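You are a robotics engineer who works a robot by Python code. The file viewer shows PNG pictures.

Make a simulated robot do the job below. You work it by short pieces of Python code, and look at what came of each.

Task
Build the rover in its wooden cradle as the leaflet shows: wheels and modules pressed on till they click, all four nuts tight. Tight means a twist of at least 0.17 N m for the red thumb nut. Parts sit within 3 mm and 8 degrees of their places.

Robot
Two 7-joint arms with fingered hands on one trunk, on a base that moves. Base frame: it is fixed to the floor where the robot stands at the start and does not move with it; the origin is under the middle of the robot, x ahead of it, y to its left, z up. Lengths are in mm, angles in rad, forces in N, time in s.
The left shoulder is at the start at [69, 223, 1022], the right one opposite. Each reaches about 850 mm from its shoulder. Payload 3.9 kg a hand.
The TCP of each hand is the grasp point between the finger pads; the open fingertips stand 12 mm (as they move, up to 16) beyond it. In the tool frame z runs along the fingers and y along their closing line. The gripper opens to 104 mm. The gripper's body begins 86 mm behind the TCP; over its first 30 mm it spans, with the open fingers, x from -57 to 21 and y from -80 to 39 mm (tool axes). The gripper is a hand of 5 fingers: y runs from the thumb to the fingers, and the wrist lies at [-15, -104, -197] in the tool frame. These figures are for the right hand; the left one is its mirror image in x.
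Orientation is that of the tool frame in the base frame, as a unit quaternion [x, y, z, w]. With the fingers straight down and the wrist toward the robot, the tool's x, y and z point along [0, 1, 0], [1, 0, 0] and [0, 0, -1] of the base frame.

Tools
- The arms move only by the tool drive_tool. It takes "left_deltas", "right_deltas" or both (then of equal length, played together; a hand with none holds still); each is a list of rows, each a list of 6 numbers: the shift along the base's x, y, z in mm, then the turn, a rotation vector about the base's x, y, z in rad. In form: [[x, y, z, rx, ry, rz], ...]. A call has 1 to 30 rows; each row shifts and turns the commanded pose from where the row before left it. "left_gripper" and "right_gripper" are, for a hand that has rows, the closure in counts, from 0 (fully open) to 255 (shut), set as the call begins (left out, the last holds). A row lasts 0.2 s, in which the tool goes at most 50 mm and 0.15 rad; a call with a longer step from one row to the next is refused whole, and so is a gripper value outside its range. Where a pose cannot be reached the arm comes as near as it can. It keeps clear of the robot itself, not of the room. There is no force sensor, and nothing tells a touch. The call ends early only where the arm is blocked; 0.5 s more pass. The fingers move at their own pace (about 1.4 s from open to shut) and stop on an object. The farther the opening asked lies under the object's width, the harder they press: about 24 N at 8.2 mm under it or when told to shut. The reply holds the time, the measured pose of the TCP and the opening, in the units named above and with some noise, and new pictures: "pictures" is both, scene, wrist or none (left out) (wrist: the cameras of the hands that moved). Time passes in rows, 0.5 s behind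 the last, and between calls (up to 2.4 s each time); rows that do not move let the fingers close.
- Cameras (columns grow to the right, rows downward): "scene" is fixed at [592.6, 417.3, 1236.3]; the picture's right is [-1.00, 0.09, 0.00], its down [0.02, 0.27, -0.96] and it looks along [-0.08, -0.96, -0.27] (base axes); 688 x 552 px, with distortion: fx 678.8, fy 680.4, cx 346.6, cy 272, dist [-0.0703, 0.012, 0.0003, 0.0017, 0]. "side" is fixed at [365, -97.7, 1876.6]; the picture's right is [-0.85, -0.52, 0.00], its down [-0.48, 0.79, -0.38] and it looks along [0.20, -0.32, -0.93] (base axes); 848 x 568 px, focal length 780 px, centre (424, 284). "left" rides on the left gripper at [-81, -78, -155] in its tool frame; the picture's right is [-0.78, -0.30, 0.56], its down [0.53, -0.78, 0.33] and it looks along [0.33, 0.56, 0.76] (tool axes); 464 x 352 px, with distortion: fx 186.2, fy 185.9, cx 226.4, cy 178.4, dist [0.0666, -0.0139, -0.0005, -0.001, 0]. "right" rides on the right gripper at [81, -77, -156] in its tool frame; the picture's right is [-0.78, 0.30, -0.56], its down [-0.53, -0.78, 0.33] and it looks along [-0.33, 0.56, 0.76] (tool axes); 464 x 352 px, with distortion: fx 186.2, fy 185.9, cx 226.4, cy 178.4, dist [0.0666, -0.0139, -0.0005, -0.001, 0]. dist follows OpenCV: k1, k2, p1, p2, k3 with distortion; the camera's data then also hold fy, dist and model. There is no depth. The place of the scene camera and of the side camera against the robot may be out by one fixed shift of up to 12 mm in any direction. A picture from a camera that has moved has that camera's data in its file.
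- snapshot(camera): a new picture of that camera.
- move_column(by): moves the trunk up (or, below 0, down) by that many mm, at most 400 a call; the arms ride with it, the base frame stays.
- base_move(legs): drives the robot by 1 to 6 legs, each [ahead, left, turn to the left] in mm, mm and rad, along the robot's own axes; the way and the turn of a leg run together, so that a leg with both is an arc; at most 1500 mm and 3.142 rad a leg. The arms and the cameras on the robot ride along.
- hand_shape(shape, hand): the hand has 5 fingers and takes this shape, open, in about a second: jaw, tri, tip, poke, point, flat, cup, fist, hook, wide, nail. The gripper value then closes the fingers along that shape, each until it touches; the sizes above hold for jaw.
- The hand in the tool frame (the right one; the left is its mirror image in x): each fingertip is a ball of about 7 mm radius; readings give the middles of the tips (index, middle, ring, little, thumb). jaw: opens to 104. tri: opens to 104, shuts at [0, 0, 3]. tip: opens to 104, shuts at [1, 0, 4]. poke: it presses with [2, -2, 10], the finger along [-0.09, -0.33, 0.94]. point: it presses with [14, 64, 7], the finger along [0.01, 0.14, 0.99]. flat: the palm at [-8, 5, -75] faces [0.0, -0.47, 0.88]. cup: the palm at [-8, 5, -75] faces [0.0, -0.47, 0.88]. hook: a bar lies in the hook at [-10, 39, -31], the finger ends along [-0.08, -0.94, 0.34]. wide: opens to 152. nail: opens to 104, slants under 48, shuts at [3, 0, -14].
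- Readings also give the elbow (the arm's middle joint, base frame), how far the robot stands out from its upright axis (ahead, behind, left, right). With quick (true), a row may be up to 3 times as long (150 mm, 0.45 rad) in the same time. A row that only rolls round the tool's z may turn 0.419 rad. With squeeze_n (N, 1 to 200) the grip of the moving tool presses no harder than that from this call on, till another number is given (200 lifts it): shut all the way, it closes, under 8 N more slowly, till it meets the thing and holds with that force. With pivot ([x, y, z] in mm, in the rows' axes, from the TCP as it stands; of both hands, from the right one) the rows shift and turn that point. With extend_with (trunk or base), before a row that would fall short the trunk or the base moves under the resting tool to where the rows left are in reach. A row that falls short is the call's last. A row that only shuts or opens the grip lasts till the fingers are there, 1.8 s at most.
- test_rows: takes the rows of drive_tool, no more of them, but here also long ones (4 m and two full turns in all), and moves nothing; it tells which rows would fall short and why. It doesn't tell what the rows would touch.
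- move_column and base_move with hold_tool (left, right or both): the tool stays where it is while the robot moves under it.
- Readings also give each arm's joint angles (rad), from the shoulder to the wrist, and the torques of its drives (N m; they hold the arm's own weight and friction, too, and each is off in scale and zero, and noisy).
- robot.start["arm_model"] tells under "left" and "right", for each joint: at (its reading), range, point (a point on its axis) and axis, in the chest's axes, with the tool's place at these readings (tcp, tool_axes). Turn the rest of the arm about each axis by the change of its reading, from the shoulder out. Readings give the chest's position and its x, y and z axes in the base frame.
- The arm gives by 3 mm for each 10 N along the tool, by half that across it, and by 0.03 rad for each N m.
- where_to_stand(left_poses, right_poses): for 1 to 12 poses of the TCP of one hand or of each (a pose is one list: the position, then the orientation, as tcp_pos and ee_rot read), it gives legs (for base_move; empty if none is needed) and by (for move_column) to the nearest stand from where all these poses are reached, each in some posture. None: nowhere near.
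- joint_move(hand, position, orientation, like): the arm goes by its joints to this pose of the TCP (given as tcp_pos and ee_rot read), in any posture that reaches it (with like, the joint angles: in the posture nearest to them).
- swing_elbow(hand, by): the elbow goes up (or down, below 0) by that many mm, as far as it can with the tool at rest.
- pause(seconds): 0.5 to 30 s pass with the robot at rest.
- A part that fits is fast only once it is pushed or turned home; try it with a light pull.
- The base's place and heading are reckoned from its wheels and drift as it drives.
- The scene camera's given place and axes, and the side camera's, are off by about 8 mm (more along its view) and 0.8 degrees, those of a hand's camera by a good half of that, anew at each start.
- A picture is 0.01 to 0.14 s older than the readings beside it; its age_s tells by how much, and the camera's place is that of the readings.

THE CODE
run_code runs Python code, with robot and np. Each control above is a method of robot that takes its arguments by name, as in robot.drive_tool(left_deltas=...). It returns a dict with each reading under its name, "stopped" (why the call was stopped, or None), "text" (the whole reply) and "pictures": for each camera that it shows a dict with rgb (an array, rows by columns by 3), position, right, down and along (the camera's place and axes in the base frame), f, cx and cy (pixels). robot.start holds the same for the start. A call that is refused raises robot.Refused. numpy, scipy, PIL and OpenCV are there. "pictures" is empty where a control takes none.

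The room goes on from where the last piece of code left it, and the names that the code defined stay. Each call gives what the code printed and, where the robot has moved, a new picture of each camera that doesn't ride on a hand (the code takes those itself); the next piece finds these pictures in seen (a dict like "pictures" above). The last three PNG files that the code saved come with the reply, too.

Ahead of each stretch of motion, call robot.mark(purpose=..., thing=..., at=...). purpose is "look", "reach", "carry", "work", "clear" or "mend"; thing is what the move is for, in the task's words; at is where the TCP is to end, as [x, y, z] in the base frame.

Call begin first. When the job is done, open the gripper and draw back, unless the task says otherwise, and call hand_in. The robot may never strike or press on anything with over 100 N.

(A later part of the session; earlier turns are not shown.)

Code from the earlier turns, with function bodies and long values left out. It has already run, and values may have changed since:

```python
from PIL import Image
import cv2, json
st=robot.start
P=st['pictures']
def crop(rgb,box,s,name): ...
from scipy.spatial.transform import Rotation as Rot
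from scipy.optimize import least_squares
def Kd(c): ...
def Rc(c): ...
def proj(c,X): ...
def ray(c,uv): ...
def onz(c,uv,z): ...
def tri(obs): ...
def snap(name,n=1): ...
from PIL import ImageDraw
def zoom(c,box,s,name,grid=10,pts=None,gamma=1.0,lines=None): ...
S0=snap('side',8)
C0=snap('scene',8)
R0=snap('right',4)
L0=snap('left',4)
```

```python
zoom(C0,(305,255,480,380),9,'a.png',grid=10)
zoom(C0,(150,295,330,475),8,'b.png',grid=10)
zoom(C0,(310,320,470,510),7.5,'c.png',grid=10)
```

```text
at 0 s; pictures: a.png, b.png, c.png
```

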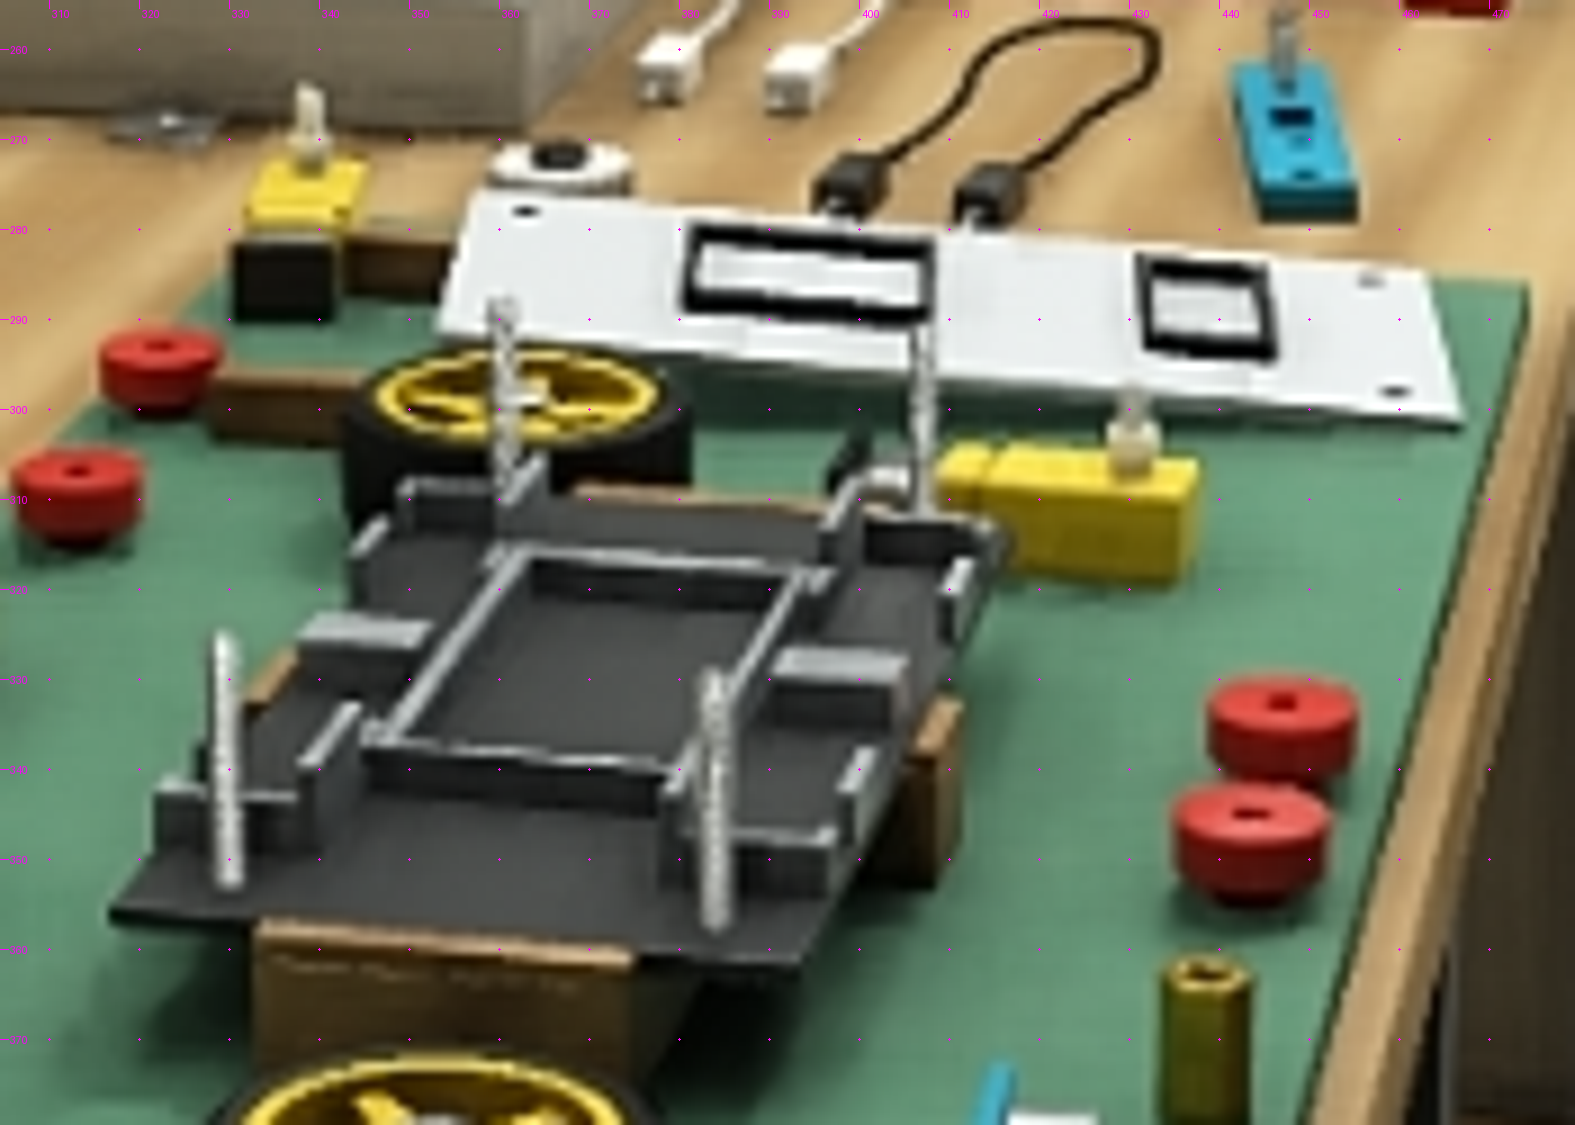

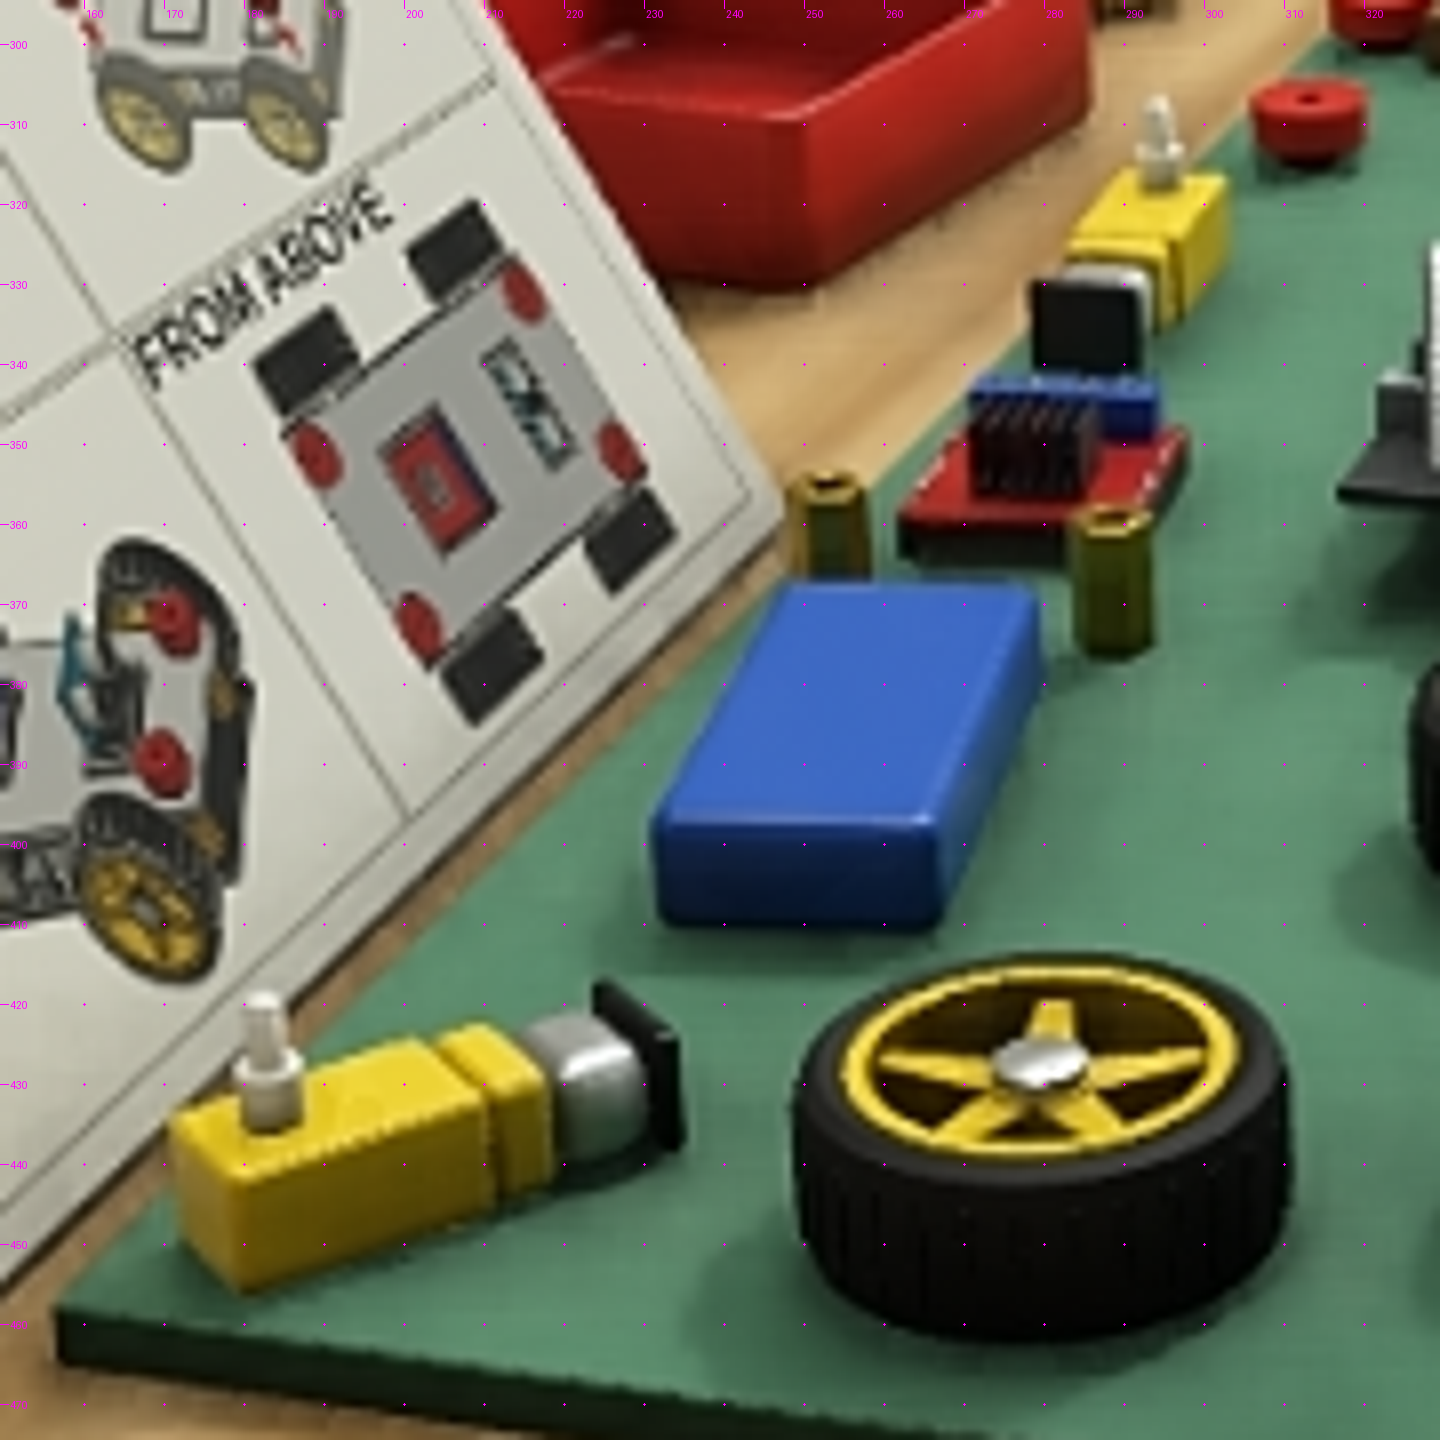

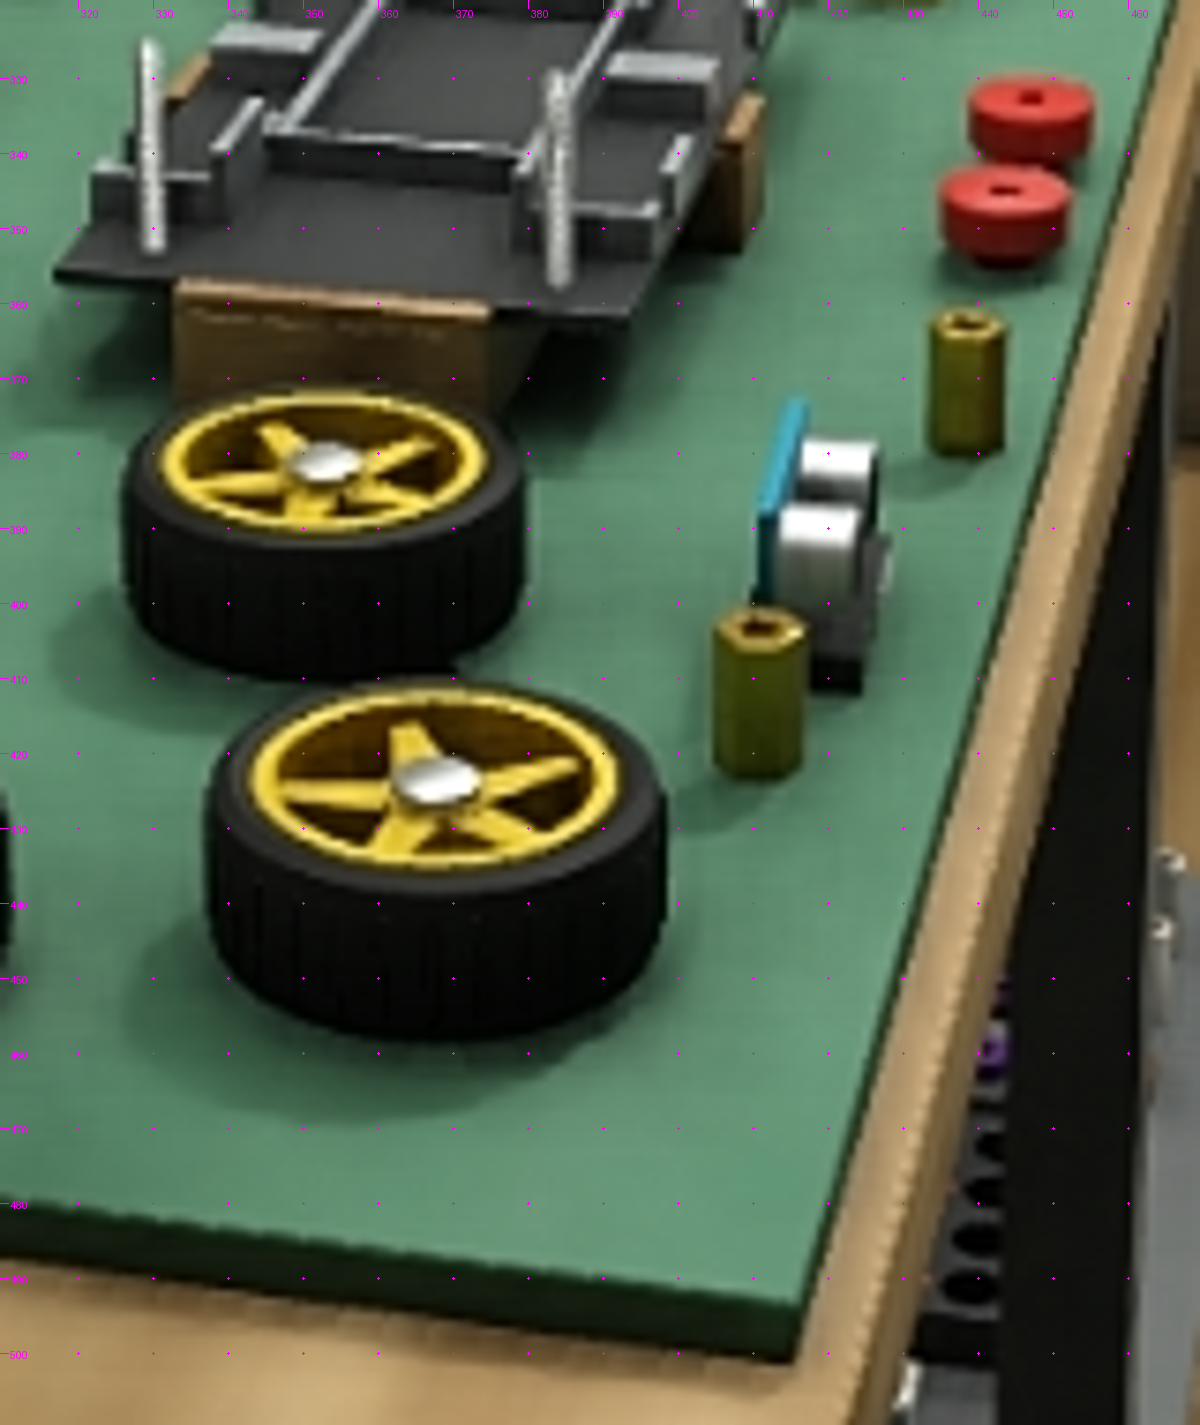

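```python
zoom(L0,(284,0,464,170),8,'a.png',grid=10)
zoom(R0,(90,90,310,330),6,'b.png',grid=10)
zoom(S0,(340,300,620,520),5.5,'c.png',grid=10)
```

```text
at 0 s; pictures: a.png, b.png, c.png
```

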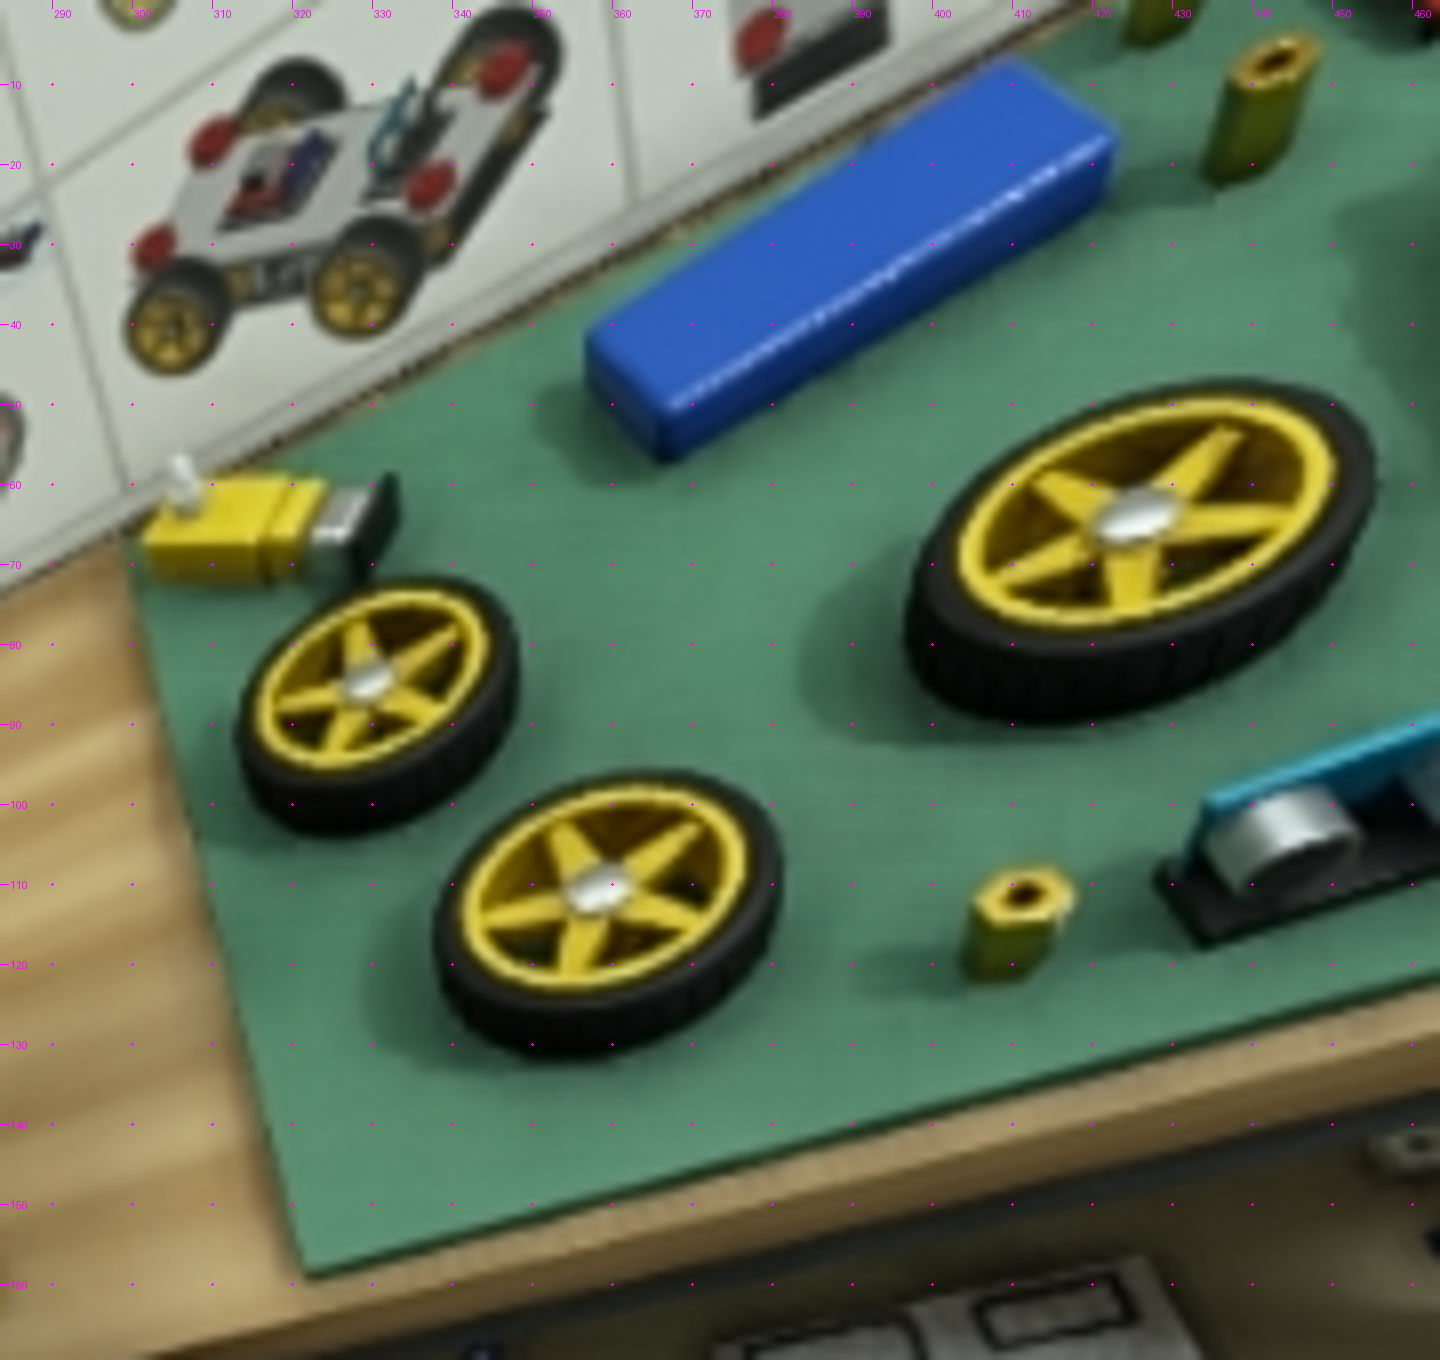

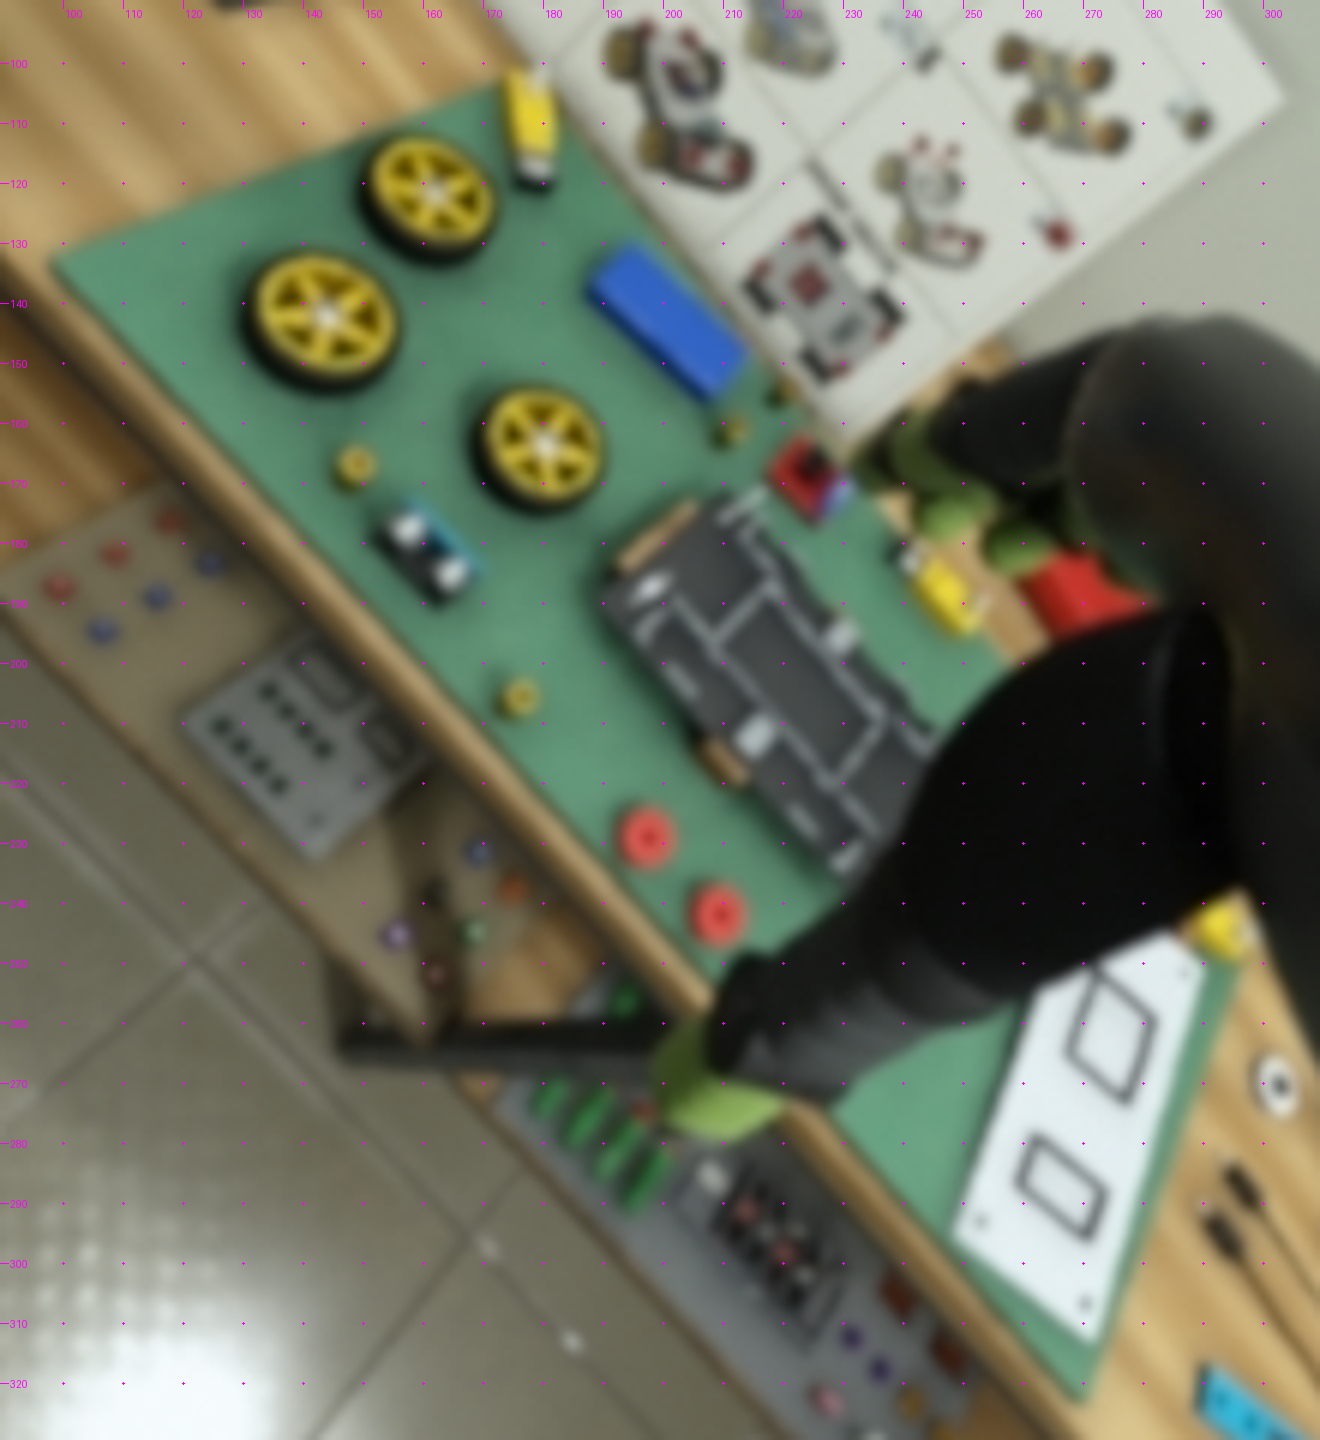

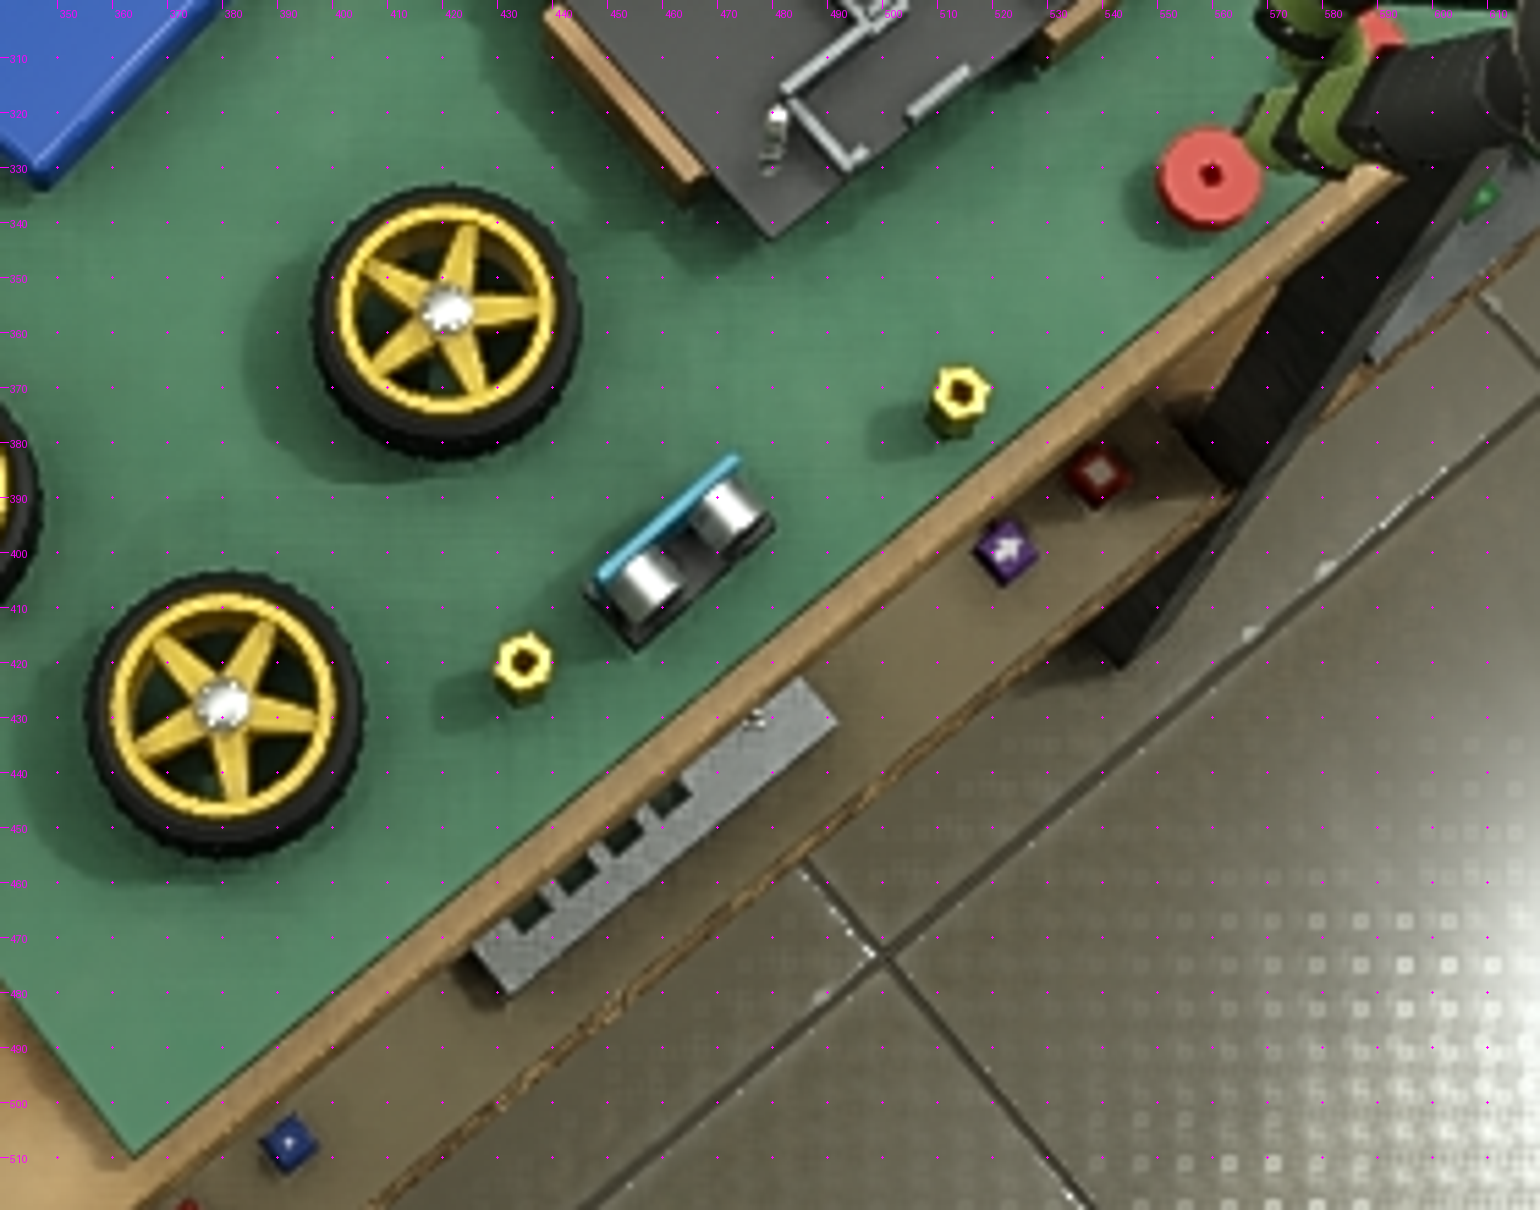

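```python
OB={ # name: {cam:uv}
'sAt':dict(S=(444.6,279.0),C=(329.4,325.1)),'sAb':dict(S=(444.3,290.3),C=(330.1,352.6)),
'sBt':dict(S=(480.8,320.1),C=(383.8,329.2)),'sBb':dict(S=(479.3,330.3),C=(384.1,357.2)),
'sCt':dict(S=(543.6,204.3),C=(360.4,287.8)),'sDt':dict(S=(580.6,242.4),C=(406.8,290.6)),
'pA':dict(S=(430.8,287.3),C=(316.6,355.8)),'pB':dict(S=(479.9,342.3),C=(393.4,361.2)),
'dh1':dict(S=(620.5,119.7),C=(362.8,277.8),R=(286.8,251.5)),'dh3':dict(S=(715.7,192.7),C=(456.7,285.6),R=(270.3,306.7)),'dh4':dict(S=(686.7,227.5),C=(459.4,297.9),R=(252.8,293)),
'dc1':dict(S=(619.1,109.9),C=(357,275.6)),'dc2':dict(S=(579.5,152.5),C=(353.2,291.2)),'dc4':dict(S=(689.1,238.7),C=(467.3,300.9)),'dc3':dict(S=(727.1,192.5),C=(463.1,284.5)),
'm1':dict(S=(242.3,348.7),C=(156.3,458.0)),'m2':dict(S=(363.9,509.9),C=(416.3,493.6),L=(322,159),R=(97.8,133.2)),'m3':dict(S=(742.3,199.5),C=(474.3,286.2),R=(269.8,323.2)),
'n1':dict(S=(551.7,131.3),C=(322.3,292.8)),'n2':dict(S=(516.1,162.9),C=(313.2,306.7)),'n3':dict(C=(446.9,332.5),R=(209.7,241.8)),'n4':dict(S=(559.7,331.1),C=(443.5,344.7),R=(197.7,229)),
'w1':dict(S=(321.2,389),C=(279.5,427.1),L=(329.6,84.6),R=(161.7,121.7)),'w2':dict(S=(380,427.7),C=(367.8,423.5),L=(358.3,110.8),R=(143.8,142)),'w3':dict(S=(420.8,356),C=(352.7,381.1),L=(425.8,64.3),R=(180.3,163.7)),
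'w4':dict(S=(566.3,186.1),C=(362,298)),
'sp1':dict(S=(382.8,250.2),C=(252.8,354.9)),'sp2':dict(S=(404.3,278.2),C=(288.6,359.1),L=(442.6,7)),'sp3':dict(S=(434.7,419.8),C=(410.8,403.1),L=(411.4,111.3),R=(149,166.7)),'sp4':dict(S=(514.2,370.8),C=(438.4,362.6),R=(176.5,205.7)),
't1':dict(S=(259.5,344.8),C=(182.4,419.1),L=(306,57)),'t2':dict(S=(475.5,179.5),C=(294.3,306.9)),'t3':dict(S=(609.7,81.9),C=(338.7,264.2)),'t4':dict(S=(622.7,239.5),C=(430.4,297.8)),
}
CAM0=dict(S=S0,C=C0,L=L0,R=R0)
def adj(c,p):
    c=dict(c); M=Rc(c)@Rot.from_rotvec(p[3:6]).as_matrix().T
    c['position']=np.array(c['position'])+p[:3]; c['right'],c['down'],c['along']=M; return c
names=list(OB); 
X0=np.array([tri([(CAM0[k],np.array(uv)) for k,uv in OB[n].items()])[0] for n in names])
flat=[['m1','m2','m3'],['w1','w2','w3','w4'],['sp1','sp2','sp3','sp4'],['n1','n2','n3','n4'],['t1','t2','t3','t4'],['sAt','sBt','sCt','sDt']]
def res(x):
    cs={k:adj(CAM0[k],x[6*i:6*i+6]) for i,k in enumerate('SCLR')}
    X=dict(zip(names,x[24:].reshape(-1,3))); r=[]
    for n in names:
        for k,uv in OB[n].items(): r+=list((proj(cs[k],X[n])[0]-uv)/.4)
    for i,k in enumerate('SCLR'):
        sp,sr=(9,.010) if k in 'SC' else (3,.006)
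        r+=list(x[6*i:6*i+3]/sp)+list(x[6*i+3:6*i+6]/sr)
    for g in flat:
        z=np.array([X[n][2] for n in g]); r+=list((z-z.mean())/.5)
    return np.array(r)
sol=least_squares(res,np.r_[np.zeros(24),X0.ravel()],loss='soft_l1')
print(sol.x[:24].reshape(4,6)*[1,1,1,57.3,57.3,57.3], np.sqrt(np.mean(sol.fun**2)))
CS={k:adj(CAM0[k],sol.x[6*i:6*i+6]) for i,k in enumerate('SCLR')}
X=dict(zip(names,sol.x[24:].reshape(-1,3)))
for n in names: print(n,X[n],{k:(proj(CS[k],X[n])[0]-uv).round(1).tolist() for k,uv in OB[n].items()})
```

```text
[[ -2.5   -4.17   1.48   0.47  -0.04   0.08]
 [ -2.17  -9.98 -12.49  -0.5   -0.88   0.17]
 [  3.97   1.03  -2.19   0.14   0.29  -0.04]
 [ -2.44   0.19   4.09   0.22  -0.07   0.07]] 0.4688233916069587
sAt [ 547.04 -446.83  916.6 ] {'S': [0.1, 0.1], 'C': [-0.1, 0.0]}
sAb [ 546.67 -446.33  877.43] {'S': [-0.1, -0.1], 'C': [0.1, 0.0]}
sBt [ 477.2  -421.83  916.61] {'S': [0.1, 0.0], 'C': [-0.1, 0.0]}
sBb [ 476.63 -421.24  877.55] {'S': [-0.1, -0.1], 'C': [0.1, 0.0]}
sCt [ 487.84 -613.69  916.54] {'S': [-0.1, -0.0], 'C': [0.1, -0.0]}
sDt [ 417.83 -588.71  916.53] {'S': [-0.2, -0.1], 'C': [0.3, -0.0]}
pA [ 565.17 -440.97  875.89] {'S': [-0.1, -0.1], 'C': [0.1, 0.0]}
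pB [ 466.95 -406.89  877.45] {'S': [0.2, 0.2], 'C': [-0.3, -0.0]}
dh1 [ 462.28 -823.87  872.87] {'S': [-0.1, 0.1], 'C': [-0.1, -0.0], 'R': [0.0, 0.3]}
dh3 [ 288.11 -792.81  859.38] {'S': [0.1, -0.1], 'C': [0.1, 0.0], 'R': [-0.1, -0.2]}
dh4 [ 300.94 -718.93  858.82] {'S': [0.0, -0.1], 'C': [0.2, 0.1], 'R': [-0.0, -0.3]}
dc1 [ 471.75 -838.23  873.49] {'S': [0.0, 0.0], 'C': [-0.0, -0.0]}
dc2 [ 488.6  -740.93  872.56] {'S': [0.2, 0.1], 'C': [-0.3, -0.1]}
dc4 [ 290.49 -705.08  857.28] {'S': [-0.0, -0.0], 'C': [0.0, 0.0]}
dc3 [ 273.79 -802.4   858.21] {'S': [0.1, 0.1], 'C': [-0.1, -0.0]}
m1 [ 743.51 -236.91  852.24] {'S': [-0.1, -0.0], 'C': [0.0, -0.0]}
m2 [ 484.11 -145.51  852.29] {'S': [0.3, -0.1], 'C': [-0.1, 0.1], 'L': [-0.0, -0.2], 'R': [-0.8, -0.1]}
m3 [ 249.93 -807.31  852.28] {'S': [-0.2, -0.1], 'C': [0.2, 0.1], 'R': [0.1, 0.1]}
n1 [ 542.4  -755.43  867.38] {'S': [-0.0, 0.0], 'C': [0.0, -0.0]}
n2 [ 561.64 -679.45  867.27] {'S': [0.0, 0.1], 'C': [-0.1, -0.2]}
n3 [ 367.89 -528.07  867.49] {'C': [-0.1, 0.1], 'R': [-0.1, 0.2]}
n4 [ 383.66 -480.39  867.47] {'S': [0.0, 0.0], 'C': [-0.1, 0.0], 'R': [-0.1, 0.1]}
w1 [ 612.73 -242.93  878.24] {'S': [-0.1, 0.0], 'C': [0.1, -0.0], 'L': [0.1, 0.1], 'R': [0.2, -0.2]}
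w2 [ 519.2  -240.33  878.33] {'S': [0.1, 0.1], 'C': [-0.0, 0.0], 'L': [-0.1, -0.1], 'R': [0.1, 0.1]}
w3 [ 524.8  -349.3   878.25] {'S': [0.0, -0.0], 'C': [0.3, 0.1], 'L': [-0.1, -0.3], 'R': [0.1, -0.1]}
w4 [ 478.82 -677.35  878.55] {'S': [-0.0, -0.2], 'C': [0.1, 0.5]}
sp1 [ 651.38 -453.4   876.49] {'S': [0.1, 0.1], 'C': [-0.2, -0.1]}
sp2 [ 603.18 -432.86  876.56] {'S': [-0.1, 0.2], 'C': [-0.2, -0.1], 'L': [0.3, 0.1]}
sp3 [ 464.92 -286.06  876.6 ] {'S': [-0.0, 0.0], 'C': [-0.0, -0.0], 'L': [-0.0, 0.0], 'R': [0.0, 0.2]}
sp4 [ 409.09 -396.7   876.59] {'S': [-0.1, -0.0], 'C': [0.1, 0.0], 'R': [0.1, 0.0]}
t1 [ 714.24 -248.56  889.98] {'S': [-0.5, -0.6], 'C': [0.3, 0.1], 'L': [0.1, 0.6]}
t2 [ 593.52 -612.2   889.93] {'S': [0.2, 0.1], 'C': [-0.3, 0.0]}
t3 [ 504.51 -864.1   890.01] {'S': [-0.0, -0.1], 'C': [0.1, 0.3]}
t4 [ 371.01 -636.57  889.56] {'S': [-0.0, 0.1], 'C': [-0.1, -1.0]}
at 0 s; pictures: none, as the robot has not moved
```

```python
import time
O=np.mean([X[k] for k in ['sAt','sBt','sCt','sDt']],0); O[2]=852.3
ev=(X['sAt']+X['sBt']-X['sCt']-X['sDt']); ev[2]=0; ev/=np.linalg.norm(ev); eu=np.array([ev[1],-ev[0],0])
RT=np.c_[eu,ev,[0,0,1]]; TH=np.arctan2(eu[1],eu[0]); print(O,np.degrees(TH))
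toT=lambda p:(np.array(p)-O)@RT
frT=lambda p:O+np.array(p,float)@RT.T
for n in names: print(n,toT(X[n]))
def camT(c):
    c=dict(c); M=Rc(c)@RT; c['position']=toT(c['position']); c['right'],c['down'],c['along']=M; return c
ST=camT(CS['S']); CT=camT(CS['C']); LT=camT(CS['L']); RTc=camT(CS['R'])
def ortho(c,z,ur,vr,s,name=None,grid=10,gamma=1,lines=None,pts=None):
    # picture up=+u, left=+v
    us=ur[1]-(np.arange(int((ur[1]-ur[0])*s))+.5)/s; vs=vr[1]-(np.arange(int((vr[1]-vr[0])*s))+.5)/s
    V,U=np.meshgrid(vs,us); uv=proj(c,np.c_[U.ravel(),V.ravel(),np.full(U.size,z)]).astype(np.float32)
    im=cv2.remap(c['rgb'],uv[:,0].reshape(U.shape),uv[:,1].reshape(U.shape),cv2.INTER_CUBIC)
    if gamma!=1: im=(255*(im/255.)**gamma).astype(np.uint8)
    im=Image.fromarray(im); d=ImageDraw.Draw(im)
    f=lambda u,v:((vr[1]-v)*s,(ur[1]-u)*s)
    if grid:
        U_=range(int(np.ceil(ur[0]/grid))*grid,int(ur[1]),grid); V_=range(int(np.ceil(vr[0]/grid))*grid,int(vr[1]),grid)
        for u in U_: d.text((2,f(u,0)[1]-5),str(u),fill=(255,0,255))
        for v in V_: d.text((f(0,v)[0]-8,2),str(v),fill=(255,0,255))
        for u in U_:
            for v in V_:
                x,y=f(u,v); d.ellipse([x-1,y-1,x+1,y+1],fill=(255,0,255))
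    for L in lines or []: d.line([f(p[0],p[1]) for p in L],fill=(0,255,255))
    for p in (pts if pts is not None else []):
        x,y=f(p[0],p[1]); d.line([(x-5,y),(x+5,y)],fill=(0,255,255)); d.line([(x,y-5),(x,y+5)],fill=(0,255,255))
    if name: im.save(name)
    return im
ortho(ST,15,(-160,260),(-400,400),2,'a.png',grid=50)
ortho(ST,33,(-70,70),(-115,115),7,'b.png',grid=10)
# leaflet rectify from side
src=np.float32([[0,241],[315,43],[398,226],[152,404]])
H=cv2.getPerspectiveTransform(src,np.float32([[0,0],[1600,0],[1600,1250],[0,1250]]))
Image.fromarray(cv2.warpPerspective(S0['rgb'],H,(1600,1250),flags=cv2.INTER_LANCZOS4)).save('c.png')
for n,uv in [('wall top',((485,292),(0,0)))]: pass
def tt(s,c): 
    p,e=tri([(ST,np.array(s,float)),(CT,np.array(c,float))]); return p,e
print('block B corner',tt((531.0,297.3),(403.6,329.7)), 'batt wall corner',tt((496,303.5),(379.5,340)))
print('base edge',[onz(CS['R'],(55,275),z) for z in (100,200,300)],[onz(CS['L'],(365,271),z) for z in (100,200,300)])
```

```text
[ 482.48 -517.77  852.3 ] -19.55814718527894
sAt [37.09 88.46 64.3 ]
sAb [36.58 88.8  25.13]
sBt [-37.09  88.63  64.31]
sBb [-37.83  89.    25.25]
sCt [ 37.17 -88.6   64.24]
sDt [-37.17 -88.5   64.23]
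pA [ 52.21 100.05  23.59]
pB [-51.75  99.28  25.15]
dh1 [  83.44 -295.2    20.57]
dh3 [ -91.08 -324.24    7.08]
dh4 [-103.72 -250.33    6.52]
dc1 [  97.16 -305.57   21.19]
dc2 [  80.47 -208.24   20.26]
dc4 [-118.21 -240.78    4.98]
dc3 [-101.37 -338.07    5.91]
m1 [151.95 352.03  -0.06]
m2 [-123.08  351.32   -0.01]
m3 [-122.2  -350.69   -0.02]
n1 [ 136.03 -203.89   15.08]
n2 [ 128.71 -125.86   14.97]
n3 [-104.53  -48.07   15.19]
n4 [-105.63    2.14   15.17]
w1 [ 30.73 302.58  25.94]
w2 [-58.27 273.73  26.03]
w3 [-16.52 172.91  25.95]
w4 [  49.98 -151.6    26.25]
sp1 [137.61 117.19  24.19]
sp2 [ 85.31 120.41  24.26]
sp3 [-94.12 212.46  24.3 ]
sp4 [-109.68   89.51   24.29]
t1 [128.27 331.26  37.68]
t2 [136.25 -51.82  37.63]
t3 [ 136.69 -318.98   37.71]
t4 [ -65.27 -149.27   37.26]
block B corner (array([-48.69,   6.53,  35.08]), [[0.1, 0.1], [-0.2, -0.0]]) batt wall corner (array([-23.83,  48.73,  33.01]), [[-0.5, -0.5], [0.7, 0.1]])
base edge [array([ 153.42, -221.03,  100.  ]), array([ 159.38, -227.08,  200.  ]), array([ 165.33, -233.12,  300.  ])] [array([262.57, -70.25, 100.  ]), array([265.35, -72.98, 200.  ]), array([268.13, -75.7 , 300.  ])]
at 0 s; pictures: a.png, b.png, c.png
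```

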